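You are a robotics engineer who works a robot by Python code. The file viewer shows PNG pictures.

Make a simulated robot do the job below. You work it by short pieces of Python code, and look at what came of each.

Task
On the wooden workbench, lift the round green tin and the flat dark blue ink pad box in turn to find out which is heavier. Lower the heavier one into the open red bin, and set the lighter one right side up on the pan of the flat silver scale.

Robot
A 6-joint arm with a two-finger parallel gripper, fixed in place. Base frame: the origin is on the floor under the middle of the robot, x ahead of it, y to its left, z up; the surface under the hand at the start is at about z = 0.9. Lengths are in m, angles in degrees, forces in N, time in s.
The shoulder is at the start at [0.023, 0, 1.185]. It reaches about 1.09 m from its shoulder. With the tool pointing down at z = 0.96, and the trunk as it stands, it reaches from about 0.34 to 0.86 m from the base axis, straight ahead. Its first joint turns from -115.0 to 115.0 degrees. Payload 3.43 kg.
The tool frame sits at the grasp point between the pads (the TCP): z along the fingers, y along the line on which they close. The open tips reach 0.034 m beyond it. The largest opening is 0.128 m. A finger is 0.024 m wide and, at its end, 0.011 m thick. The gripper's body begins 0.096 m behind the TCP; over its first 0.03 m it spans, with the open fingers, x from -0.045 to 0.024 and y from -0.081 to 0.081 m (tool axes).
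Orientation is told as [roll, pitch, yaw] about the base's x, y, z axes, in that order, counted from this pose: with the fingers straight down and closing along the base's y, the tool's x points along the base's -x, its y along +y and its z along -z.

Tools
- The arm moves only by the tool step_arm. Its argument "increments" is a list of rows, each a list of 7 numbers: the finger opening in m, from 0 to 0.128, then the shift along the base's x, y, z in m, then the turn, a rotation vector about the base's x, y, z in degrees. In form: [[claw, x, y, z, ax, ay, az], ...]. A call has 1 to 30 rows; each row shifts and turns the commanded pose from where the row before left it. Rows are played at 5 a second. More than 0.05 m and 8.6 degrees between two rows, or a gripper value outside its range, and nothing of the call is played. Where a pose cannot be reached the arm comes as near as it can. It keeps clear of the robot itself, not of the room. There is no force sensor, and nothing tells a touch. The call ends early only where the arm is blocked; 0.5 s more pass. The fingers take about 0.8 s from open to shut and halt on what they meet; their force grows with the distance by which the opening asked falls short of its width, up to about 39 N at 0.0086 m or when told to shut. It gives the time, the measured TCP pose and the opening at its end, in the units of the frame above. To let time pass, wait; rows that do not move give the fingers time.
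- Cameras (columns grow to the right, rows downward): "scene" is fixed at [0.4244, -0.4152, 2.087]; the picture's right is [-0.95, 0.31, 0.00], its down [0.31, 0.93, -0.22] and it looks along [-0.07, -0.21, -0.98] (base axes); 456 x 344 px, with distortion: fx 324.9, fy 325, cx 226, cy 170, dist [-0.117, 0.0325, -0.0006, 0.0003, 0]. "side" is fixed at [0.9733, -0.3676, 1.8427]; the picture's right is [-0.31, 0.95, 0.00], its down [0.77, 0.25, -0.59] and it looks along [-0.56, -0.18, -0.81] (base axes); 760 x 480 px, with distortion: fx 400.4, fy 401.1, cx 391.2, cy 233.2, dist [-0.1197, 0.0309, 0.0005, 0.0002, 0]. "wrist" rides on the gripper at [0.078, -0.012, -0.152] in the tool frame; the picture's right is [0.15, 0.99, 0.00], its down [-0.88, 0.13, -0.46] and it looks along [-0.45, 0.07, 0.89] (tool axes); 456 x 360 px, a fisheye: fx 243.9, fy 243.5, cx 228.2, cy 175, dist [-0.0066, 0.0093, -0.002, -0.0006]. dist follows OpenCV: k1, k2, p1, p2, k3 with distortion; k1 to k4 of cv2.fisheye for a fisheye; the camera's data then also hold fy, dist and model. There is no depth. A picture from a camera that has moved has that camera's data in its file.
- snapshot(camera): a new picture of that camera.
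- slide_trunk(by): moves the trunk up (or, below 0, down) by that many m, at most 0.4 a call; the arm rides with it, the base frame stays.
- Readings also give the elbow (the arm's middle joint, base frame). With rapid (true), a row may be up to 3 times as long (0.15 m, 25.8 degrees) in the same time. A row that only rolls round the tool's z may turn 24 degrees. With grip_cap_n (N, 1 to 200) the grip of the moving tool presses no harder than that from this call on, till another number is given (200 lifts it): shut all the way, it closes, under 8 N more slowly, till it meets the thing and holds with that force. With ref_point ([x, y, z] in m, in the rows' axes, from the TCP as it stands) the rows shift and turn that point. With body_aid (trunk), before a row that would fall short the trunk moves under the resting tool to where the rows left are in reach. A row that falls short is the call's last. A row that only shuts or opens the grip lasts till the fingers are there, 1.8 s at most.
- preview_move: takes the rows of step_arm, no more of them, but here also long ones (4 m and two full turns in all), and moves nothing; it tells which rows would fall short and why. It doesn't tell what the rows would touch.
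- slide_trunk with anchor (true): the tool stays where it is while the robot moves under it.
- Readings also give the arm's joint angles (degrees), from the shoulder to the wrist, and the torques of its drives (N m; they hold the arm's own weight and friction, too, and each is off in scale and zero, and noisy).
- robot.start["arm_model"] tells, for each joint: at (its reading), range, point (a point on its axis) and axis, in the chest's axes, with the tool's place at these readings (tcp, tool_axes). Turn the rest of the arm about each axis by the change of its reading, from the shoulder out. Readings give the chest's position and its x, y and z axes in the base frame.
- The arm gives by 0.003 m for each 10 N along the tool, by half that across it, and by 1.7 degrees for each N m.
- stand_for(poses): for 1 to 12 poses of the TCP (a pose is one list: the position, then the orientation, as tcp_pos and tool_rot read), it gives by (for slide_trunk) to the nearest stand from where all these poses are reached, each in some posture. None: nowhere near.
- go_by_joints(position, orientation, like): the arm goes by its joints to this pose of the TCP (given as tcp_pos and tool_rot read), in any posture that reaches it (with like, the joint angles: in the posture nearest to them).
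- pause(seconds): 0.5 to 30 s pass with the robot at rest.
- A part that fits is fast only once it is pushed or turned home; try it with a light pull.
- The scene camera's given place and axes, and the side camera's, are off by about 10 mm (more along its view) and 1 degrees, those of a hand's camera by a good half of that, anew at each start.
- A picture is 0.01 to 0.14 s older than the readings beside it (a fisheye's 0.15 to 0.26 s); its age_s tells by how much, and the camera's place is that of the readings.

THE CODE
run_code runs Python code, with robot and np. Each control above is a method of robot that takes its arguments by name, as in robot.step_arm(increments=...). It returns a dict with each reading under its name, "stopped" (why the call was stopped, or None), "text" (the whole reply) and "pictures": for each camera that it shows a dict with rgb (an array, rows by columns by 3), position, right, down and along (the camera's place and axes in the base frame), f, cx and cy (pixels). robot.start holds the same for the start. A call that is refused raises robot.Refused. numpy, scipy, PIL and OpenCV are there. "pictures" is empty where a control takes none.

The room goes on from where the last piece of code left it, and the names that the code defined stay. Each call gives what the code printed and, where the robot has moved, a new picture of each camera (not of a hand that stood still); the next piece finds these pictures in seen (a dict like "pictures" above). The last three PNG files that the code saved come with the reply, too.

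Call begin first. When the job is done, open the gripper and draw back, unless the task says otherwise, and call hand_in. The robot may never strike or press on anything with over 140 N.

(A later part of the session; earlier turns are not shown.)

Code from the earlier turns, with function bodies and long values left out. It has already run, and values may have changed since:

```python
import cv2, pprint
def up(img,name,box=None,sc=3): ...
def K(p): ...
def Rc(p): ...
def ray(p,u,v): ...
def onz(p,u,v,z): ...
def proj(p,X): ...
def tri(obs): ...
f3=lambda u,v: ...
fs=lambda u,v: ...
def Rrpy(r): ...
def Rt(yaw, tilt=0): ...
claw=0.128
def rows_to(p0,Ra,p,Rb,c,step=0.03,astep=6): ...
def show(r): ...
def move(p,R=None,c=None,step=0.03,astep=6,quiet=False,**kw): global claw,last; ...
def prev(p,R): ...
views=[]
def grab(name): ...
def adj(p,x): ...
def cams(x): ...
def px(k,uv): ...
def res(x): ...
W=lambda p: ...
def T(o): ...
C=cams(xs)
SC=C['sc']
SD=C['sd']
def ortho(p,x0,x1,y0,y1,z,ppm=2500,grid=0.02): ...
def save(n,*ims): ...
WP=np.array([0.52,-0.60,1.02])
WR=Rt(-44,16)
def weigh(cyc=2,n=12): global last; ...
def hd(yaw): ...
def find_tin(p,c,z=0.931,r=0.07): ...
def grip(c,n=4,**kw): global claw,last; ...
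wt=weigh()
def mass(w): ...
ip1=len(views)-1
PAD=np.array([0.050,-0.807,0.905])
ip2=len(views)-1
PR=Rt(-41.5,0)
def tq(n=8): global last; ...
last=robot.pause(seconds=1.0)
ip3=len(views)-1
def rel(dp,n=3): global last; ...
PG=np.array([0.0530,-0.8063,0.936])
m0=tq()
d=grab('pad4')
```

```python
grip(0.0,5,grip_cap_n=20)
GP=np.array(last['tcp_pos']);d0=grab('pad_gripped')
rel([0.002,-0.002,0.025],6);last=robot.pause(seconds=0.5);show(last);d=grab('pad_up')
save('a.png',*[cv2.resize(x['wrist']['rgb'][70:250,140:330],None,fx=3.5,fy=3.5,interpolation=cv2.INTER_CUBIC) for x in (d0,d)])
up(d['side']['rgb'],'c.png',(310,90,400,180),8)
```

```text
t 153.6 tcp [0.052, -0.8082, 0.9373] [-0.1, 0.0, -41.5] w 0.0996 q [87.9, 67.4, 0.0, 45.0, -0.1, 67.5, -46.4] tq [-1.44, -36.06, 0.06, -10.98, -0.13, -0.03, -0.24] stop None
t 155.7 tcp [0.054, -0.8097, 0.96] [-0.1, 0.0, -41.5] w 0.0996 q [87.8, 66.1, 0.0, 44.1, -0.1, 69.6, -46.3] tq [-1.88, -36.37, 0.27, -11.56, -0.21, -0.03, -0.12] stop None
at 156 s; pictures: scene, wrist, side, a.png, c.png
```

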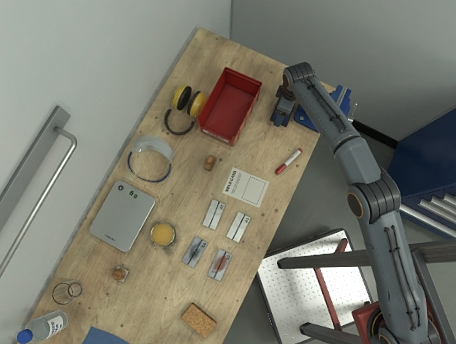

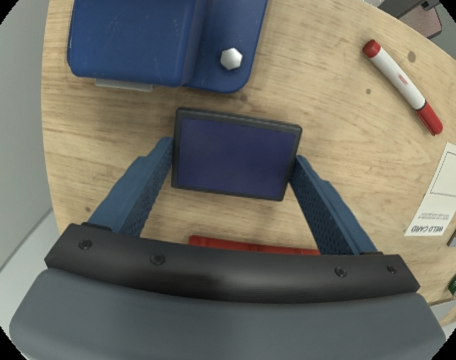

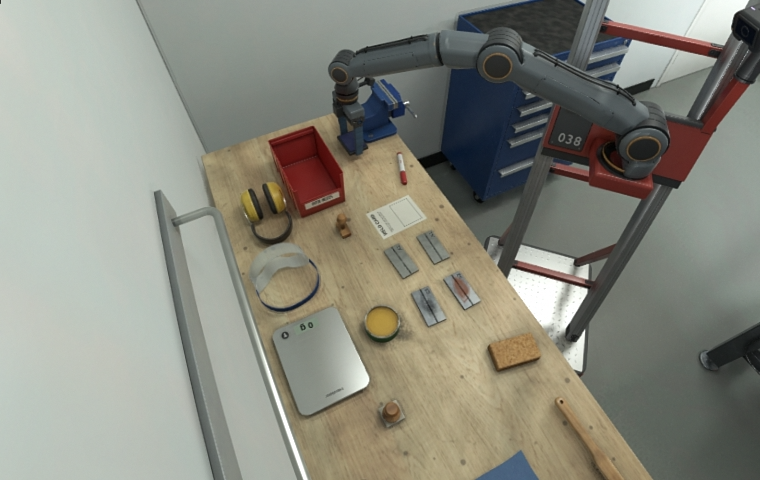

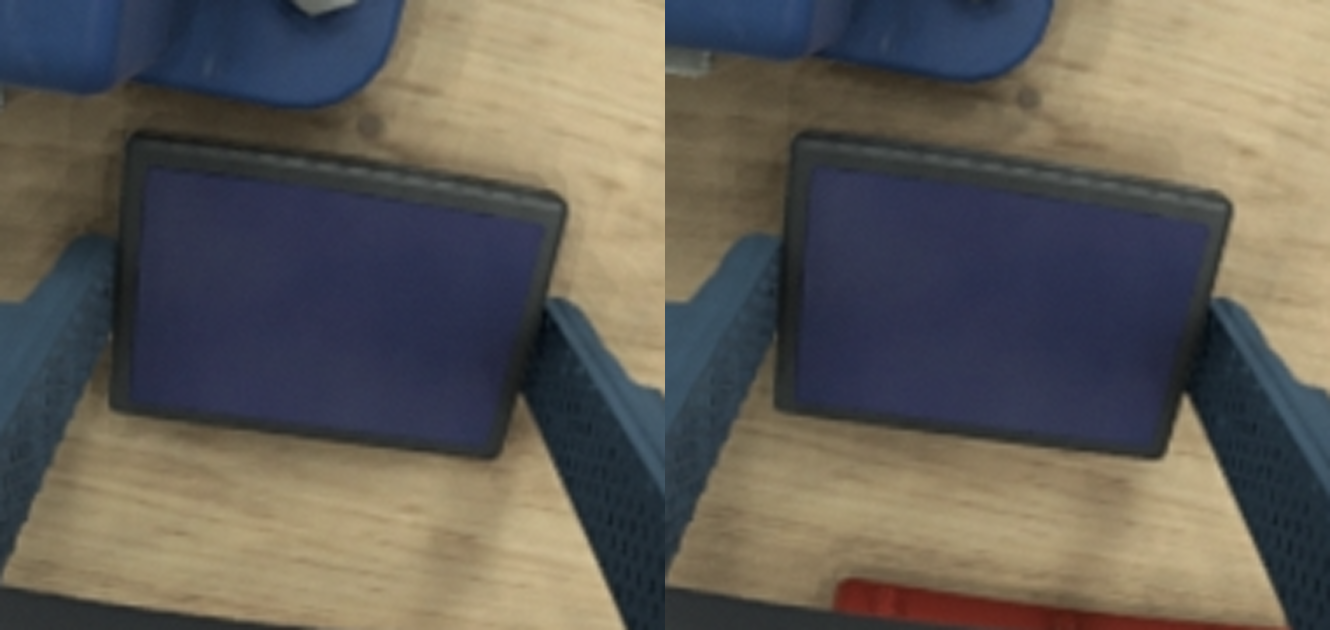

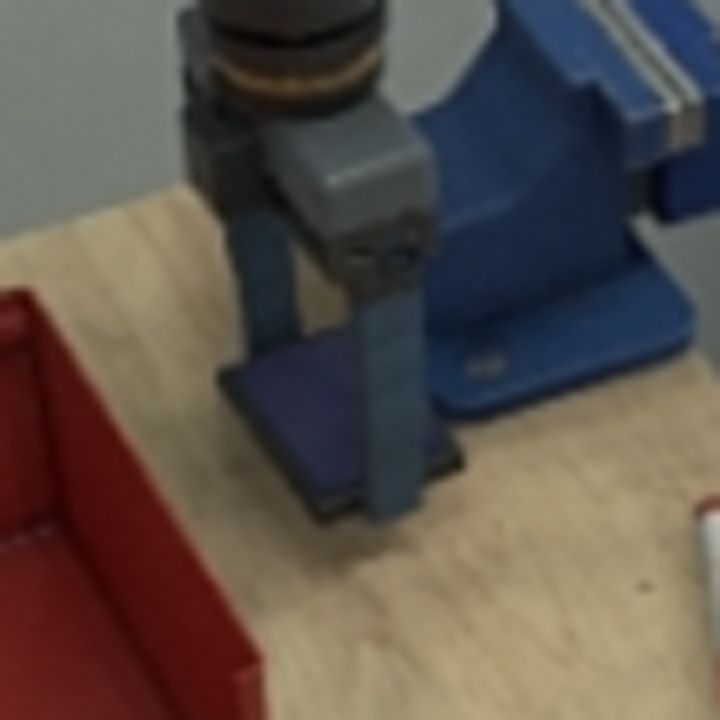

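```python
move([0.058,-0.806,1.07],PR,step=.015)
move([0.22,-0.64,1.07],PR,step=.02)
move([0.50,-0.59,1.06],WR,step=.02)
move(WP,WR,step=.015)
wp=weigh();mass(wp);print('tin:');mass(wt)
```

```text
t 157.7 tcp [0.0567, -0.8068, 1.0697] [0.4, 0.1, -41.4] w 0.0996 q [87.6, 60.8, 0.0, 39.3, 0.1, 80.2, -46.1] tq [-1.81, -36.15, 0.34, -12.44, -0.22, 0.04, -0.13] stop None
t 160.6 tcp [0.2201, -0.6381, 1.0711] [-0.3, 0.0, -41.5] w 0.0996 q [72.7, 36.7, 0.0, 83.3, -0.2, 59.9, -31.2] tq [-1.43, -28.55, 0.0, -10.89, -0.12, 0.01, -0.16] stop None
t 164.0 tcp [0.5009, -0.5919, 1.0609] [0.2, -15.7, -43.8] w 0.0996 q [51.9, 41.3, 0.0, 78.3, 3.3, 44.9, -10.1] tq [-2.31, -30.51, 0.63, -11.0, -0.09, -0.47, -0.21] stop None
t 165.2 tcp [0.5192, -0.5989, 1.0187] [0.0, -16.2, -44.2] w 0.0996 q [50.9, 45.9, 0.0, 76.2, 2.7, 41.7, -8.4] tq [-2.12, -31.84, 0.1, -11.54, -0.06, -0.51, -0.19] stop None
1 [ -1.9467 -31.9825   0.11   -11.2933  -0.1167  -0.4558  -0.1525] [0.5202, -0.5991, 1.0219] [50.9, 45.8, 0.0, 75.7, 2.5, 42.5, -8.6] 1.1854
-1 [ -1.93   -31.9633   0.0458 -11.2317  -0.1508  -0.4425  -0.1542] [0.5198, -0.6006, 1.0229] [50.9, 46.0, 0.0, 75.5, 2.5, 42.6, -8.6] 1.1854
1 [ -1.765  -31.885    0.11   -11.245   -0.1433  -0.4292  -0.1325] [0.5194, -0.6009, 1.0233] [51.0, 45.9, 0.0, 75.5, 2.6, 42.7, -8.7] 1.1854
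-1 [ -1.9717 -31.89     0.0675 -11.3458  -0.1233  -0.4233  -0.125 ] [0.5194, -0.6005, 1.0226] [51.0, 45.9, 0.0, 75.6, 2.6, 42.6, -8.7] 1.1854
mean [ -1.9033 -31.9302   0.0833 -11.279   -0.1335  -0.4377  -0.141 ] sem [0.0455 0.0415 0.0489 0.0467 0.0064 0.0063 0.0068]
dtq [ 0.0735 -0.7029  0.0723 -0.3827  0.005  -0.0577  0.011 ] kg by shoulder, elbow, wrist: 0.09112538254575446 0.08575013959632626 0.07676913607924772
tin:
dtq [ 0.0452 -1.5635  0.0152 -0.92    0.0075 -0.109  -0.0031] kg by shoulder, elbow, wrist: 0.20269590871543727 0.20613642703177906 0.14494678039511405
at 200 s; pictures: scene, wrist, side
```

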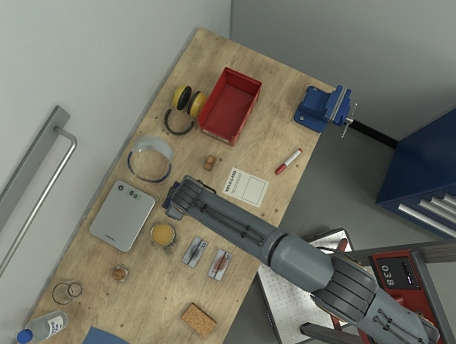

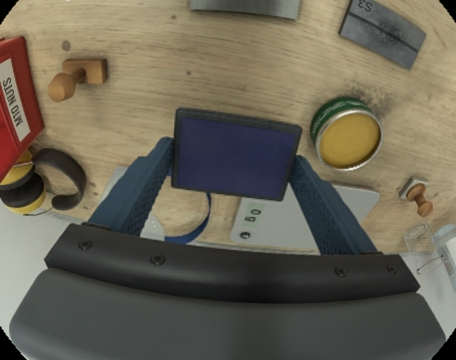

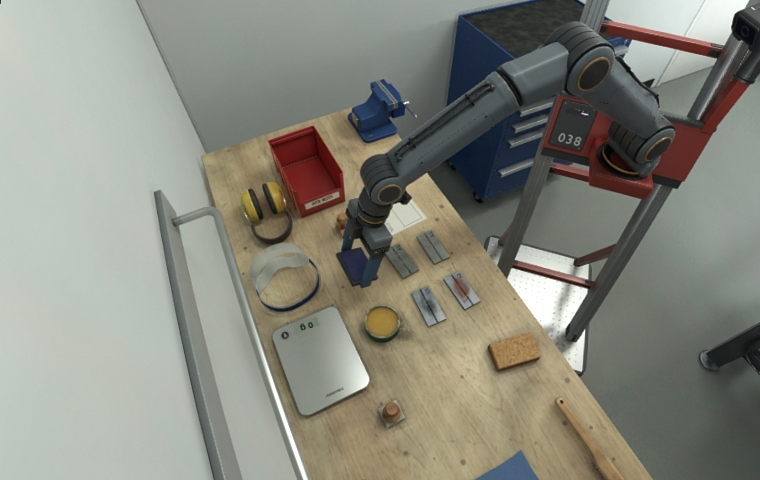

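```python
save('a.png',ortho(C[2],.30,.70,-.80,-.44,.90,2000,.04))
save('b.png',ortho(SC,.08,.42,-1.04,-.70,1.022,2000,.02),ortho(SD,.08,.42,-1.04,-.70,1.022,2000,.02))
C['p1']=W(views[ip1]['wrist'])
for n,o in {'B':{'p1':(464,580),1:(606,676),2:(110,612),0:(196,428)},'Bbot':{'p1':(524,476),1:(626,570),2:(224,516)},'Cbot':{'p1':(888,529),1:(917,440),2:(520,473),3:(107,211)},
  'Ctop':{'p1':(945,641),2:(474,575),'sd':(422,333)},'innerFarBack':{'p1':(512,661),1:(709,703),'sd':(248,325),'sc':(679,250)},'innerFarFront':{'p1':(826,700),2:(530,677)},'innerNearBack':{'sd':(353,285)},'Dbot':{3:(111,424),'sd':(305,470)}}.items():
    if len(o)>1:
        X,e=T(o);print(n,X,e,'u',X@hd(46),'v',X@hd(-44))
def wr_r(p,R):
    w=np.array(p)-0.251*R[:,2]-[0.0226,0,1.1854];return np.linalg.norm(w),w[2]
for t in (16,18,20):
    for c in ([0.246,-0.879],[0.255,-0.865],[0.262,-0.855]):
        R=Rt(-44,t);g=np.array([*c,0.93])-R[:,2]*0.019
        print(t,c,np.round(wr_r(g,R),3),np.round(wr_r(g+[0,0,.14],R),3))
for t in (22,25,28,30):
    R=Rt(-44,t);g=np.array([0.746,-0.618,0.925])-R[:,2]*0.03;print(t,np.round(wr_r(g,R),3),np.round(wr_r(g+[0,0,.05],R),3))
```

```text
B [ 0.1146 -0.9103  1.0224] [0.0017, 0.0005, 0.0009, 0.0014] u -0.5752458970446986 v 0.7147985523213474
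Bbot [ 0.119  -0.9148  0.889 ] [0.001, 0.0008, 0.0004] u -0.5753894213453422 v 0.7211037922105131
Cbot [ 0.2735 -0.7477  0.8998] [0.0025, 0.0009, 0.0016, 0.0004] u -0.34781037710016377 v 0.7161520069611956
Ctop [ 0.273  -0.7473  1.0203] [0.0026, 0.0044, 0.0055] u -0.3479737297911514 v 0.7155005258819865
innerFarBack [ 0.2148 -1.0006  0.9049] [0.0032, 0.0019, 0.0064, 0.0019] u -0.5705457686527924 v 0.8495811041589041
innerFarFront [ 0.3469 -0.8387  0.935 ] [0.0054, 0.0054] u -0.3623338329012853 v 0.832111299381533
Dbot [ 0.3763 -0.8455  0.903 ] [0.0, 0.0] u -0.3468416475610299 v 0.8580045916968416
16 [0.246, -0.879] [0.845 0.004] [0.857 0.144]
16 [0.255, -0.865] [0.833 0.004] [0.845 0.144]
16 [0.262, -0.855] [0.825 0.004] [0.837 0.144]
18 [0.246, -0.879] [0.837 0.001] [0.849 0.141]
18 [0.255, -0.865] [0.825 0.001] [0.837 0.141]
18 [0.262, -0.855] [0.817 0.001] [0.829 0.141]
20 [0.246, -0.879] [ 0.83  -0.002] [0.841 0.138]
20 [0.255, -0.865] [ 0.818 -0.002] [0.829 0.138]
20 [0.262, -0.855] [ 0.81  -0.002] [0.821 0.138]
22 [0.846 0.   ] [0.848 0.05 ]
25 [ 0.833 -0.006] [0.834 0.044]
28 [ 0.82  -0.012] [0.821 0.038]
30 [ 0.811 -0.017] [0.812 0.033]
at 200 s; pictures: a.png, b.png
```

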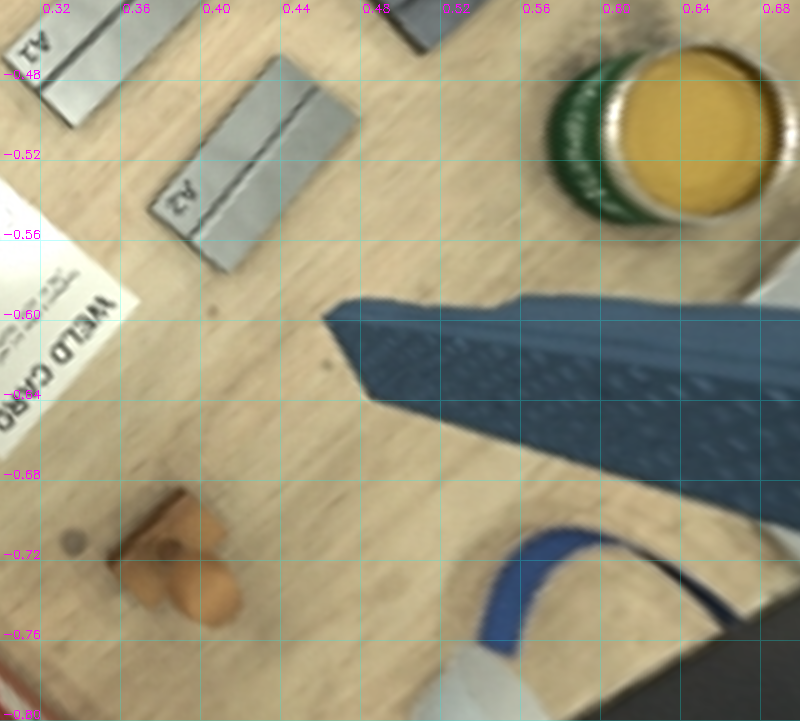

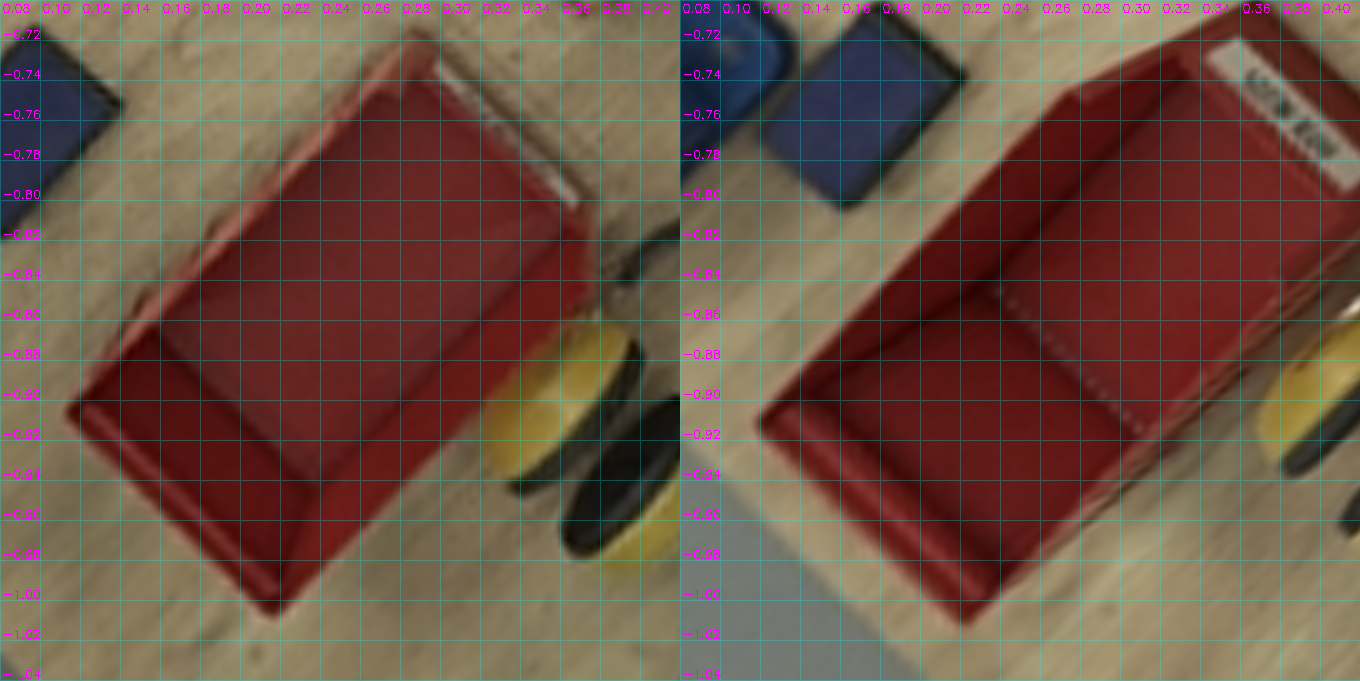

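```python
PK=np.array([0.495,-0.615,0.937]);KR=Rt(-44,0)
move(PK+[0,0,0.06],KR,step=.012,astep=3)
move(PK+[0,0,0.008],KR,step=.008);m0=tq(6)
for k in range(6):
    dz=max(-0.003,0.9345-last['tcp_pos'][2])
    if dz>-0.0006: break
    rel([0,0,dz]);m=tq(6)
    if m[1]-m0[1]>0.7: print('contact');break
show(last)
```

```text
t 202.1 tcp [0.4937, -0.6123, 0.9969] [0.1, -0.2, -44.3] w 0.0996 q [52.5, 56.3, 0.0, 58.1, 0.2, 65.4, -8.2] tq [-1.72, -34.71, 0.42, -11.1, -0.21, 0.0, -0.17] stop None
t 203.8 tcp [0.4969, -0.6159, 0.9436] [0.1, -0.3, -43.9] w 0.0996 q [52.5, 60.5, 0.0, 57.5, 0.2, 61.8, -8.7] tq [-1.46, -35.38, 0.07, -10.72, -0.1, -0.09, -0.12] stop None
z [0.4969, -0.6158, 0.9438] tq [-35.4233 -10.985   -0.0233]
z [0.4955, -0.6179, 0.9419] tq [-35.4283 -11.0867  -0.02  ]
z [0.4951, -0.6172, 0.9381] tq [-35.3567 -11.19     0.0067]
z [0.4969, -0.617, 0.9358] tq [-32.9967  -9.9417  -0.1133]
contact
t 218.9 tcp [0.4969, -0.617, 0.9358] [-0.1, -0.1, -44.0] w 0.0996 q [52.5, 61.3, 0.0, 57.2, -0.2, 61.4, -8.5] tq [-1.7, -33.11, 0.87, -10.31, -0.15, -0.08, -0.19] stop None
at 219 s; pictures: scene, wrist, side
```

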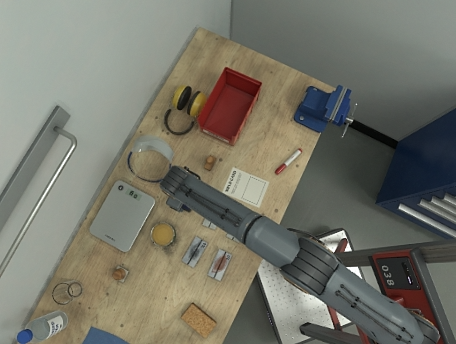

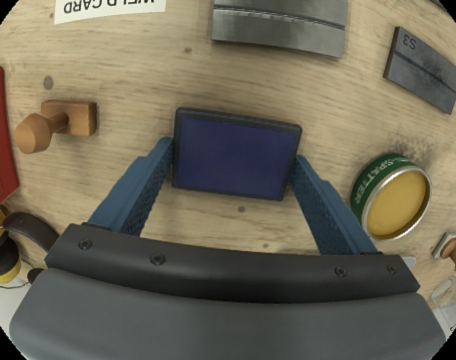

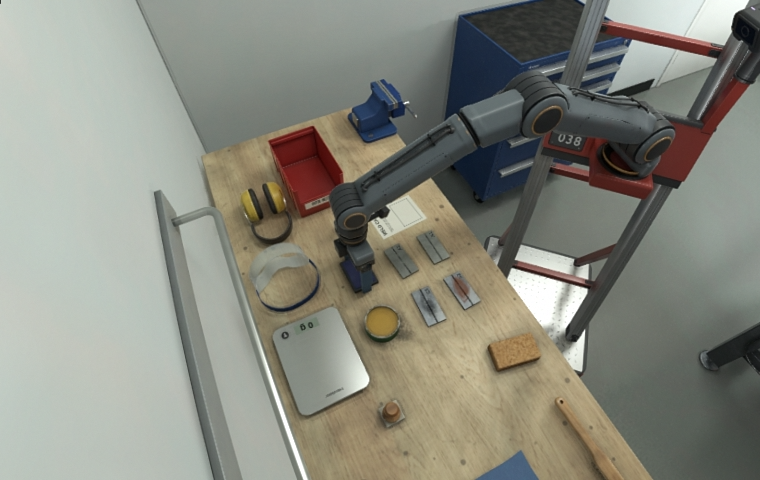

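```python
rel([0,0,0.0007],2)
grip(0.128,4)
rel([0,0,0.10],7)
last=robot.slide_trunk(by=0.06);show(last);print(last['chest position'])
BR=Rt(-44,18)
def UV(u,v,z): return hd(46)*u+hd(-44)*v+np.array([0,0,z])
move([0.40,-0.68,1.12],BR)
prev(UV(-0.442,0.781,1.10),BR)
move(UV(-0.442,0.775,1.11),BR,step=.02)
last=robot.pause(seconds=0.5);show(last);print(last['chest position'])
d=grab('bin1');ib1=len(views)-1;up(d['wrist']['rgb'],'a.png')
prev(UV(-0.442,0.781,0.945),BR)
```

```text
t 220.9 tcp [0.4967, -0.6172, 0.9358] [0.1, -0.1, -44.0] w 0.128 q [52.5, 61.3, 0.0, 57.1, 0.0, 61.5, -8.7] tq [-2.18, -34.43, 0.21, -10.58, -0.14, -0.09, -0.15] stop None
t 224.1 tcp [0.497, -0.6162, 1.0955] [0.1, 0.0, -44.0] w 0.128 q [51.6, 57.1, 0.0, 50.9, 0.0, 72.1, -7.7] tq [-1.2, -34.56, 0.1, -11.18, -0.15, -0.02, -0.23] stop None
[0.0056, -0.0004, 1.2428]
t 225.4 tcp [0.3989, -0.6822, 1.1212] [0.0, -17.9, -44.2] w 0.128 q [61.7, 43.8, 0.0, 73.7, 7.4, 45.6, -22.0] tq [-1.5, -30.85, -0.2, -10.89, -0.15, -0.4, -0.23] stop None
every row is in reach
t 228.1 tcp [0.2499, -0.8552, 1.1087] [0.3, -18.0, -43.7] w 0.128 q [77.0, 66.5, 0.0, 32.5, 11.0, 66.3, -36.4] tq [-2.6, -37.37, -0.24, -11.82, 0.07, -0.42, -0.17] stop None
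t 228.6 tcp [0.2502, -0.855, 1.109] [0.2, -18.1, -43.7] w 0.128 q [76.9, 66.3, 0.0, 32.8, 11.0, 66.0, -36.4] tq [-2.09, -37.74, 0.13, -11.75, -0.04, -0.37, -0.21] stop None
[0.0055, -0.0004, 1.2428]
every row is in reach
at 229 s; pictures: scene, wrist, side, a.png
```

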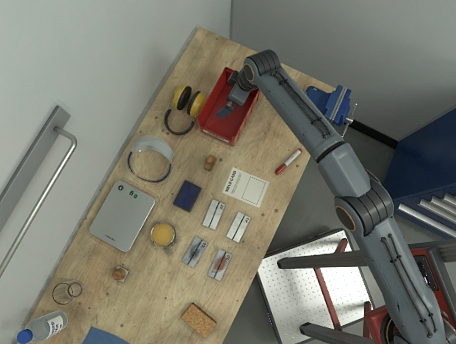

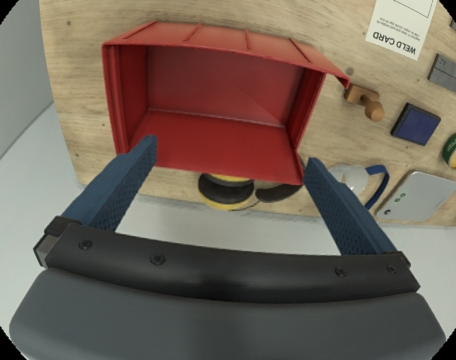

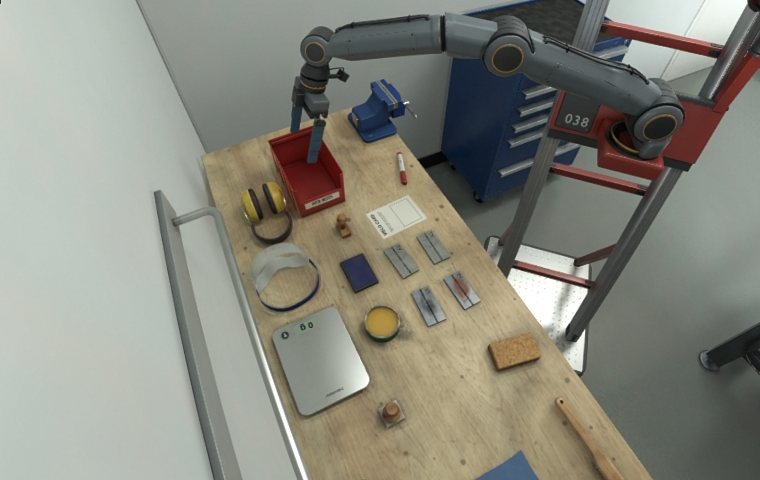

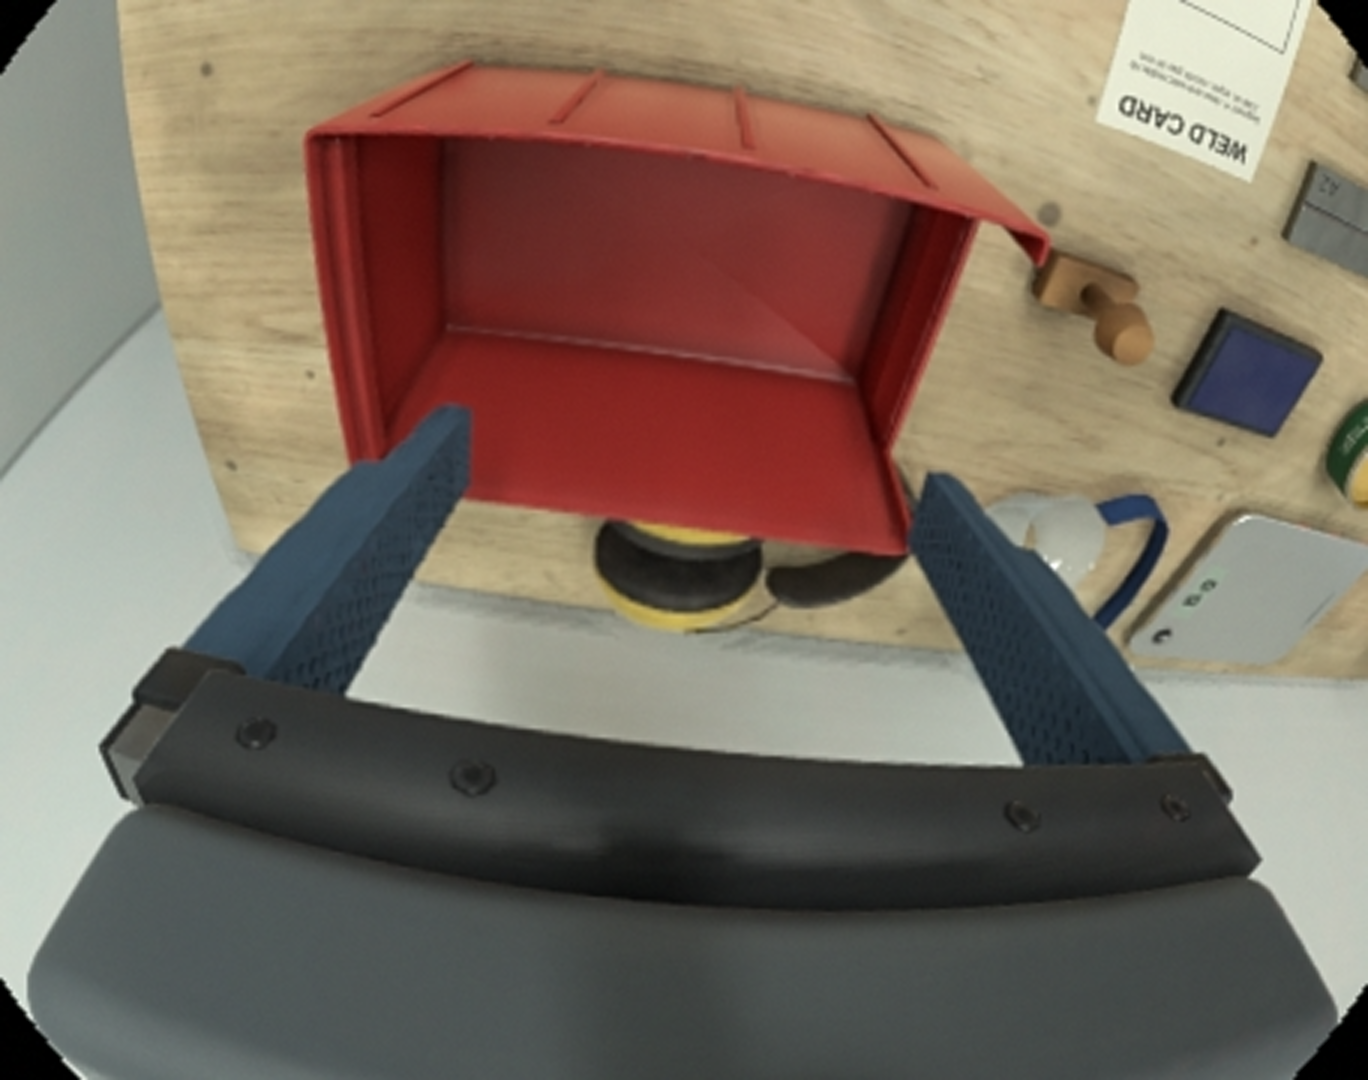

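```python
C['b1']=W(views[ib1]['wrist'])
for n,uv,z in [('B',(305,134),1.022),('Ctop',(1046,235),1.022),('Dtop',(908,554),1.022),('farBack',(447,326),.904),('farFront',(855,383),.904),('backledge',(357,137),1.015)]:
    X=onz(C['b1'],*f3(*uv),z);print(n,X,'u %.3f v %.3f'%(X@hd(46),X@hd(-44)))
for n,o in {'farBack':{'p1':(512,661),1:(709,703),'b1':(447,326)},'farFront':{'p1':(826,700),'b1':(855,383)},'lipFar':{'p1':(857,757),'b1':(891,455),2:(565,705)}}.items():
    X,e=T(o);print(n,X,e,'u',X@hd(46),'v',X@hd(-44))
move([0.42,-0.66,1.12],BR)
TIN=np.array([0.617,-0.510,0.922]);G=TIN-BR[:,2]*(0.018/np.cos(np.radians(18)))
move(G+[0,0,0.10],BR);move(G+[0,0,0.05],BR,step=.012)
last=robot.pause(seconds=1.5);d=grab('t');print(find_tin(W(d['wrist']),TIN))
save('b.png',ortho(W(d['wrist']),.54,.68,-.58,-.44,.931,4000))
```

```text
B [ 0.1111 -0.9098  1.022 ] u -0.577 v 0.712
Ctop [ 0.2715 -0.7409  1.022 ] u -0.344 v 0.710
Dtop [ 0.3803 -0.8411  1.022 ] u -0.341 v 0.858
farBack [ 0.2161 -1.002   0.904 ] u -0.571 v 0.852
farFront [ 0.3691 -0.8439  0.904 ] u -0.351 v 0.852
backledge [ 0.1239 -0.9012  1.015 ] u -0.562 v 0.715
farBack [ 0.2147 -1.0009  0.9075] [0.0013, 0.0013, 0.0013] u -0.5708369452685399 v 0.8497818455274764
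farFront [ 0.3738 -0.8451  0.897 ] [0.0001, 0.0001] u -0.34826796512358593 v 0.8559532681278662
lipFar [ 0.3751 -0.8343  0.9596] [0.0016, 0.0039, 0.0049] u -0.33953356657977923 v 0.8493974774098257
t 230.9 tcp [0.4202, -0.6598, 1.1197] [-0.1, -18.3, -44.4] w 0.128 q [59.4, 42.5, 0.0, 76.4, 6.7, 43.6, -19.3] tq [-2.01, -30.97, -0.18, -11.21, -0.01, -0.36, -0.12] stop None
t 233.1 tcp [0.6148, -0.5052, 1.0402] [-0.5, -17.8, -43.7] w 0.128 q [39.2, 49.4, 0.0, 75.4, -2.9, 37.5, 6.7] tq [-2.15, -30.85, 0.01, -10.5, -0.19, -0.4, -0.13] stop None
t 234.5 tcp [0.6113, -0.5045, 0.9892] [0.4, -18.0, -43.9] w 0.128 q [39.6, 53.0, 0.0, 76.3, -1.7, 32.8, 5.6] tq [-2.01, -32.68, 0.03, -10.2, -0.34, -0.47, -0.11] stop None
[ 0.6205 -0.5108  0.0404]
at 236 s; pictures: scene, wrist, side, b.png
```

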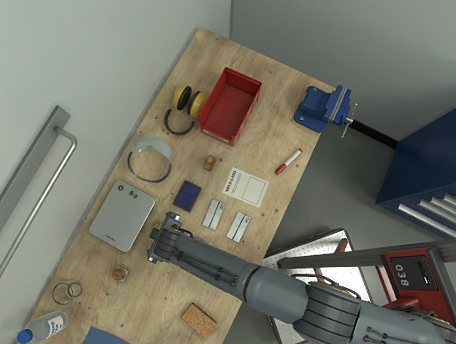

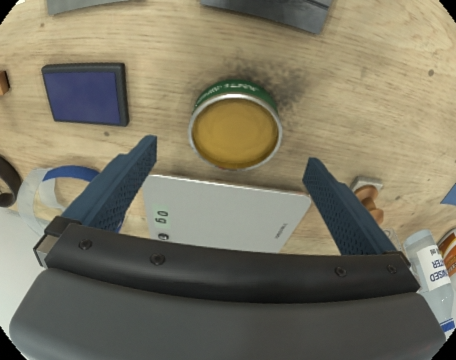

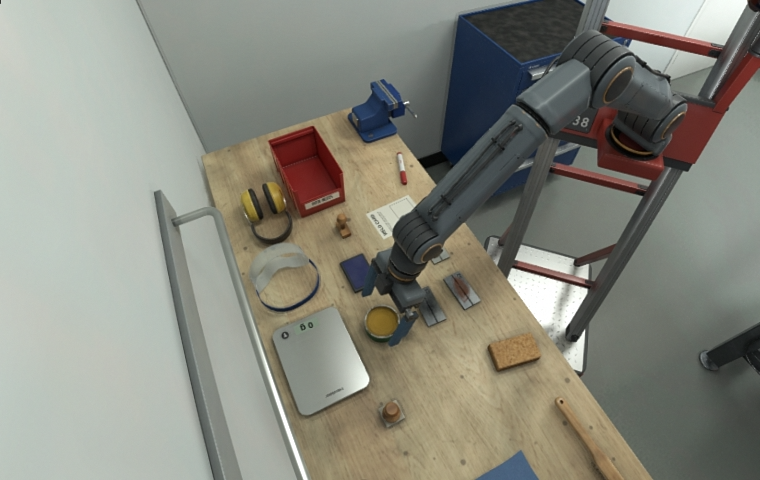

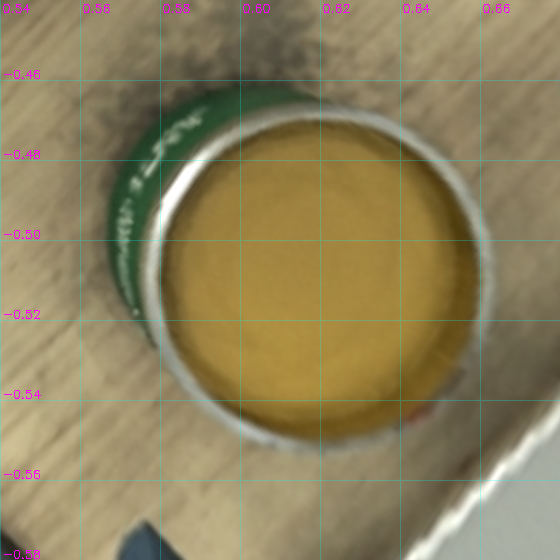

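```python
TIN=np.array([0.618,-0.509,0.922]);G=TIN-BR[:,2]*(0.0195/np.cos(np.radians(18)));print(G)
move(G+[0,0,0.032],BR,step=.008)
last=robot.pause(seconds=0.5);d=grab('t');t=find_tin(W(d['wrist']),TIN);print(t)
if np.linalg.norm(t[:2]-TIN[:2])<0.006:
    move(G,BR,step=.007)
    last=robot.pause(seconds=0.5);d=grab('t');t=find_tin(W(d['wrist']),TIN);print(t)
    if np.linalg.norm(t[:2]-TIN[:2])<0.006:
        grip(0.0,5,grip_cap_n=25);GT=np.array(last['tcp_pos']);d0=grab('g')
        rel([0,0,0.04],7);last=robot.pause(seconds=0.5);show(last);d=grab('u')
        save('a.png',*[cv2.resize(x['wrist']['rgb'][70:250,140:330],None,fx=3.5,fy=3.5,interpolation=cv2.INTER_CUBIC) for x in (d0,d)])
```

```text
[ 0.6134 -0.5046  0.9415]
t 236.7 tcp [0.6141, -0.5058, 0.9739] [0.0, -18.1, -43.8] w 0.128 q [39.3, 54.6, 0.0, 75.7, -2.7, 31.7, 6.5] tq [-1.83, -32.62, -0.22, -10.2, -0.3, -0.52, -0.04] stop None
[ 0.6201 -0.5111  0.04  ]
t 238.6 tcp [0.6128, -0.5048, 0.942] [-0.1, -18.0, -44.3] w 0.128 q [39.3, 57.2, 0.0, 75.7, -3.3, 29.2, 7.6] tq [-1.99, -33.13, -0.2, -9.36, -0.14, -0.54, -0.19] stop None
[ 0.6187 -0.5125  0.0399]
t 241.8 tcp [0.6134, -0.504, 0.9414] [0.0, -18.0, -44.3] w 0.0832 q [39.2, 57.2, 0.0, 75.7, -3.3, 29.2, 7.7] tq [-1.85, -33.04, -0.14, -9.64, -0.02, -0.64, -0.16] stop None
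t 244.2 tcp [0.6126, -0.5039, 0.9819] [0.0, -18.0, -44.3] w 0.0832 q [39.2, 53.7, 0.0, 76.3, -3.0, 32.1, 7.4] tq [-1.93, -33.92, 0.13, -10.71, -0.25, -0.6, -0.11] stop None
at 244 s; pictures: scene, wrist, side, a.png
```

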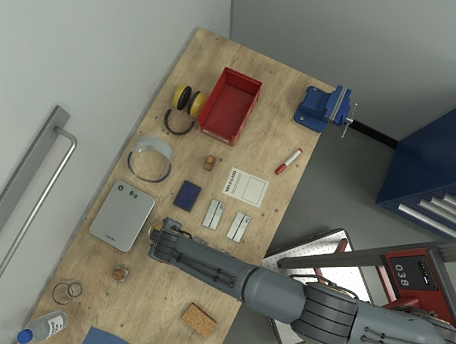

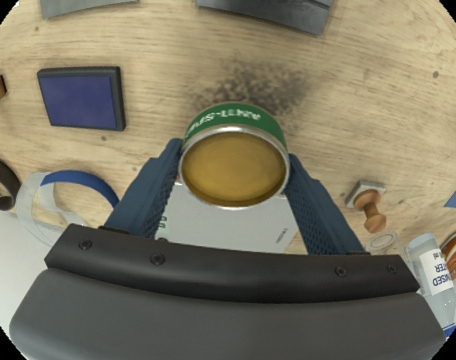

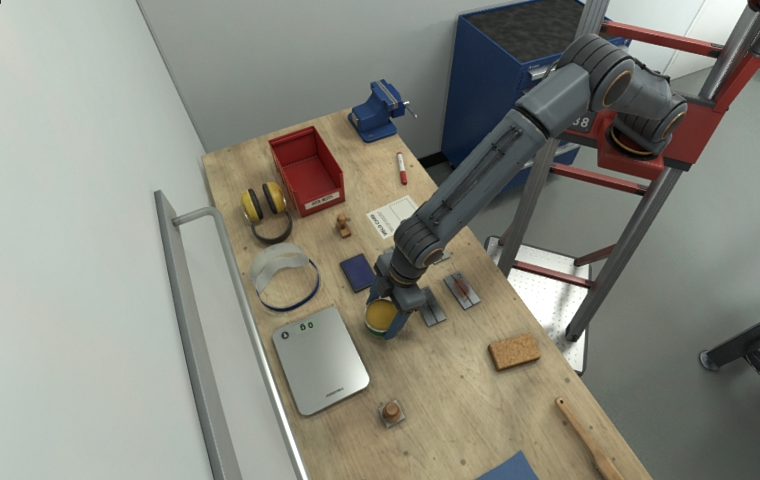

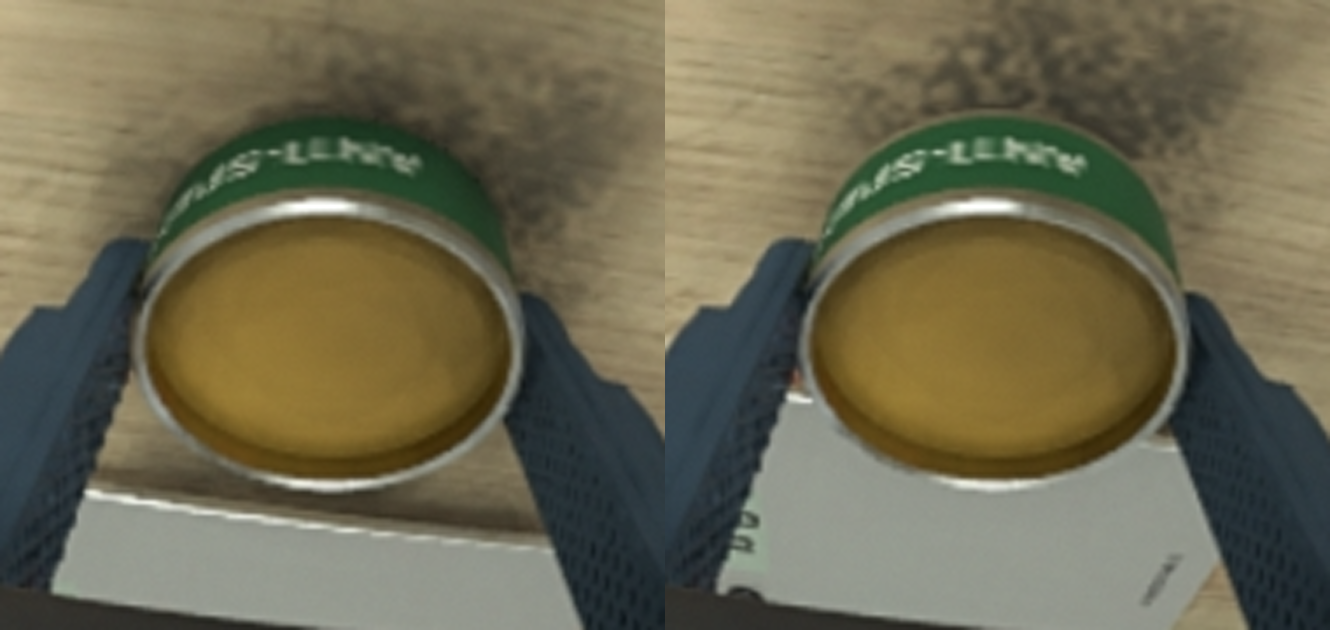

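```python
move([0.60,-0.51,1.11],BR,step=.02)
move([0.42,-0.68,1.11],BR,step=.025)
move(UV(-0.450,0.779,1.10),BR,step=.02)
move(UV(-0.450,0.779,1.075),BR,step=.008)
last=robot.pause(seconds=0.5);d=grab('ob');p=W(d['wrist']);up(p['rgb'],'a.png');up(d['side']['rgb'],'c.png',(240,30,400,230),5)
print(proj(p,[UV(-.577,.712,1.022),UV(-.344,.711,1.022),UV(-.341,.858,1.022)])*3+1)
```

```text
t 246.0 tcp [0.6005, -0.5113, 1.1093] [0.1, -18.0, -43.9] w 0.0832 q [40.4, 43.7, 0.0, 75.7, -1.6, 42.6, 4.4] tq [-1.4, -32.29, -0.41, -12.16, -0.21, -0.48, -0.13] stop None
t 248.5 tcp [0.4192, -0.6791, 1.1102] [0.1, -18.0, -43.9] w 0.0832 q [60.4, 45.6, 0.0, 72.1, 7.1, 45.2, -20.9] tq [-1.71, -34.04, 0.25, -11.92, 0.04, -0.56, -0.12] stop None
t 251.5 tcp [0.2479, -0.8672, 1.1015] [-0.3, -18.0, -44.1] w 0.0832 q [77.2, 71.5, 0.0, 23.6, 10.1, 69.8, -35.3] tq [-1.96, -39.26, 0.43, -13.08, 0.01, -0.43, -0.14] stop None
t 252.5 tcp [0.246, -0.8636, 1.0747] [0.2, -17.6, -44.2] w 0.0832 q [77.2, 71.2, 0.0, 27.9, 10.6, 66.4, -36.0] tq [-1.85, -39.04, -0.09, -13.06, 0.21, -0.35, -0.16] stop None
[[ 269.8298  155.7678]
 [1114.2654  273.6495]
 [ 945.5029  609.9173]]
at 253 s; pictures: scene, wrist, side, a.png, c.png
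```

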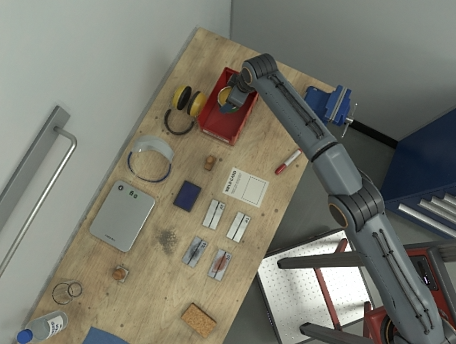

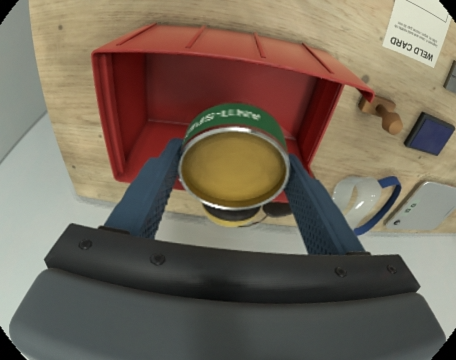

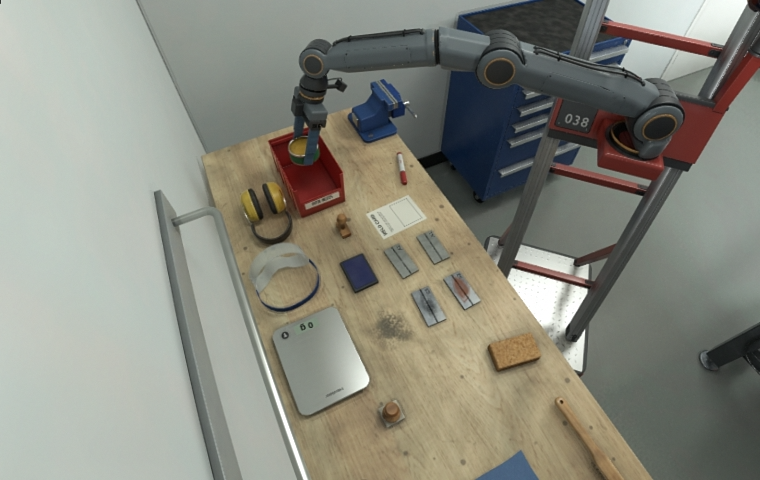

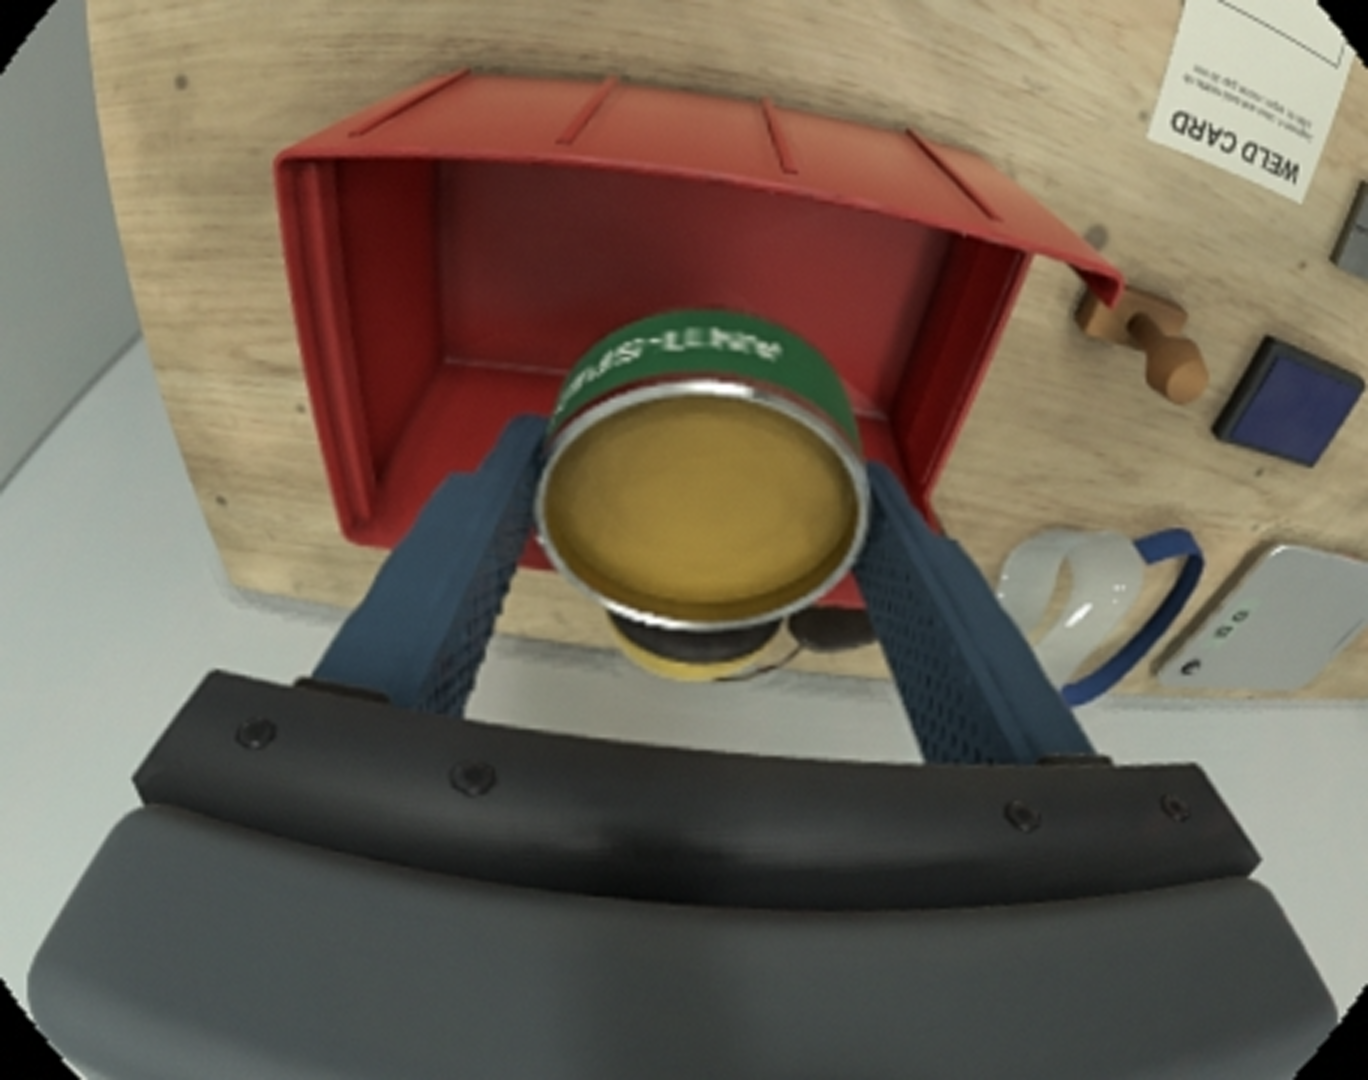

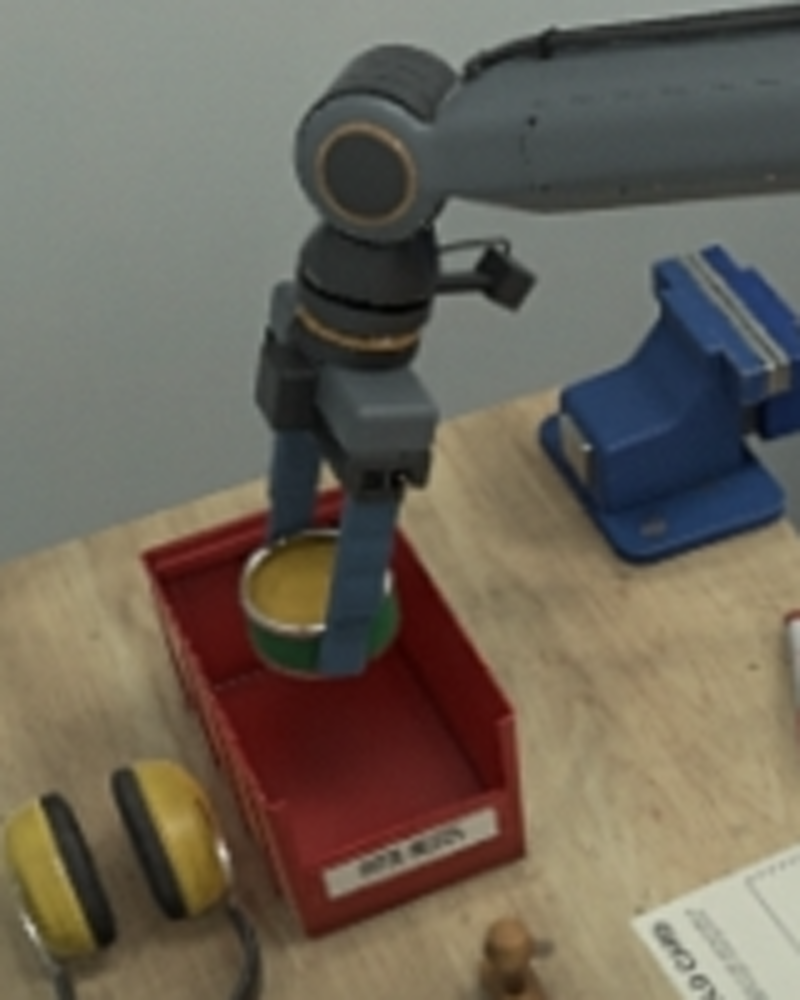

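```python
prev(UV(-0.448,0.781,0.94),BR)
move(UV(-0.448,0.780,1.01),BR,step=.01)
move(UV(-0.448,0.781,0.965),BR,step=.008)
m0=tq(6);print(np.array(last['tcp_pos'])@hd(46),np.array(last['tcp_pos'])@hd(-44))
d=grab('ib');up(d['wrist']['rgb'],'a.png',sc=2);up(d['side']['rgb'],'c.png',(250,70,380,230),6)
```

```text
every row is in reach
t 254.9 tcp [0.2521, -0.8635, 1.0088] [0.1, -18.4, -43.6] w 0.0832 q [77.0, 73.8, 0.0, 31.8, 11.6, 59.4, -38.0] tq [-2.08, -38.24, 0.12, -12.44, 0.06, -0.41, -0.12] stop None
t 256.5 tcp [0.2485, -0.8653, 0.966] [-0.3, -17.9, -44.0] w 0.0832 q [77.0, 77.8, 0.0, 29.7, 11.2, 57.7, -37.7] tq [-1.72, -39.66, 0.48, -12.19, 0.08, -0.37, -0.02] stop None
z [0.2486, -0.8652, 0.9662] tq [-39.2067 -12.8     -0.4333]
-0.44968072435689416 0.7798462964853131
at 260 s; pictures: scene, wrist, side, a.png, c.png
```

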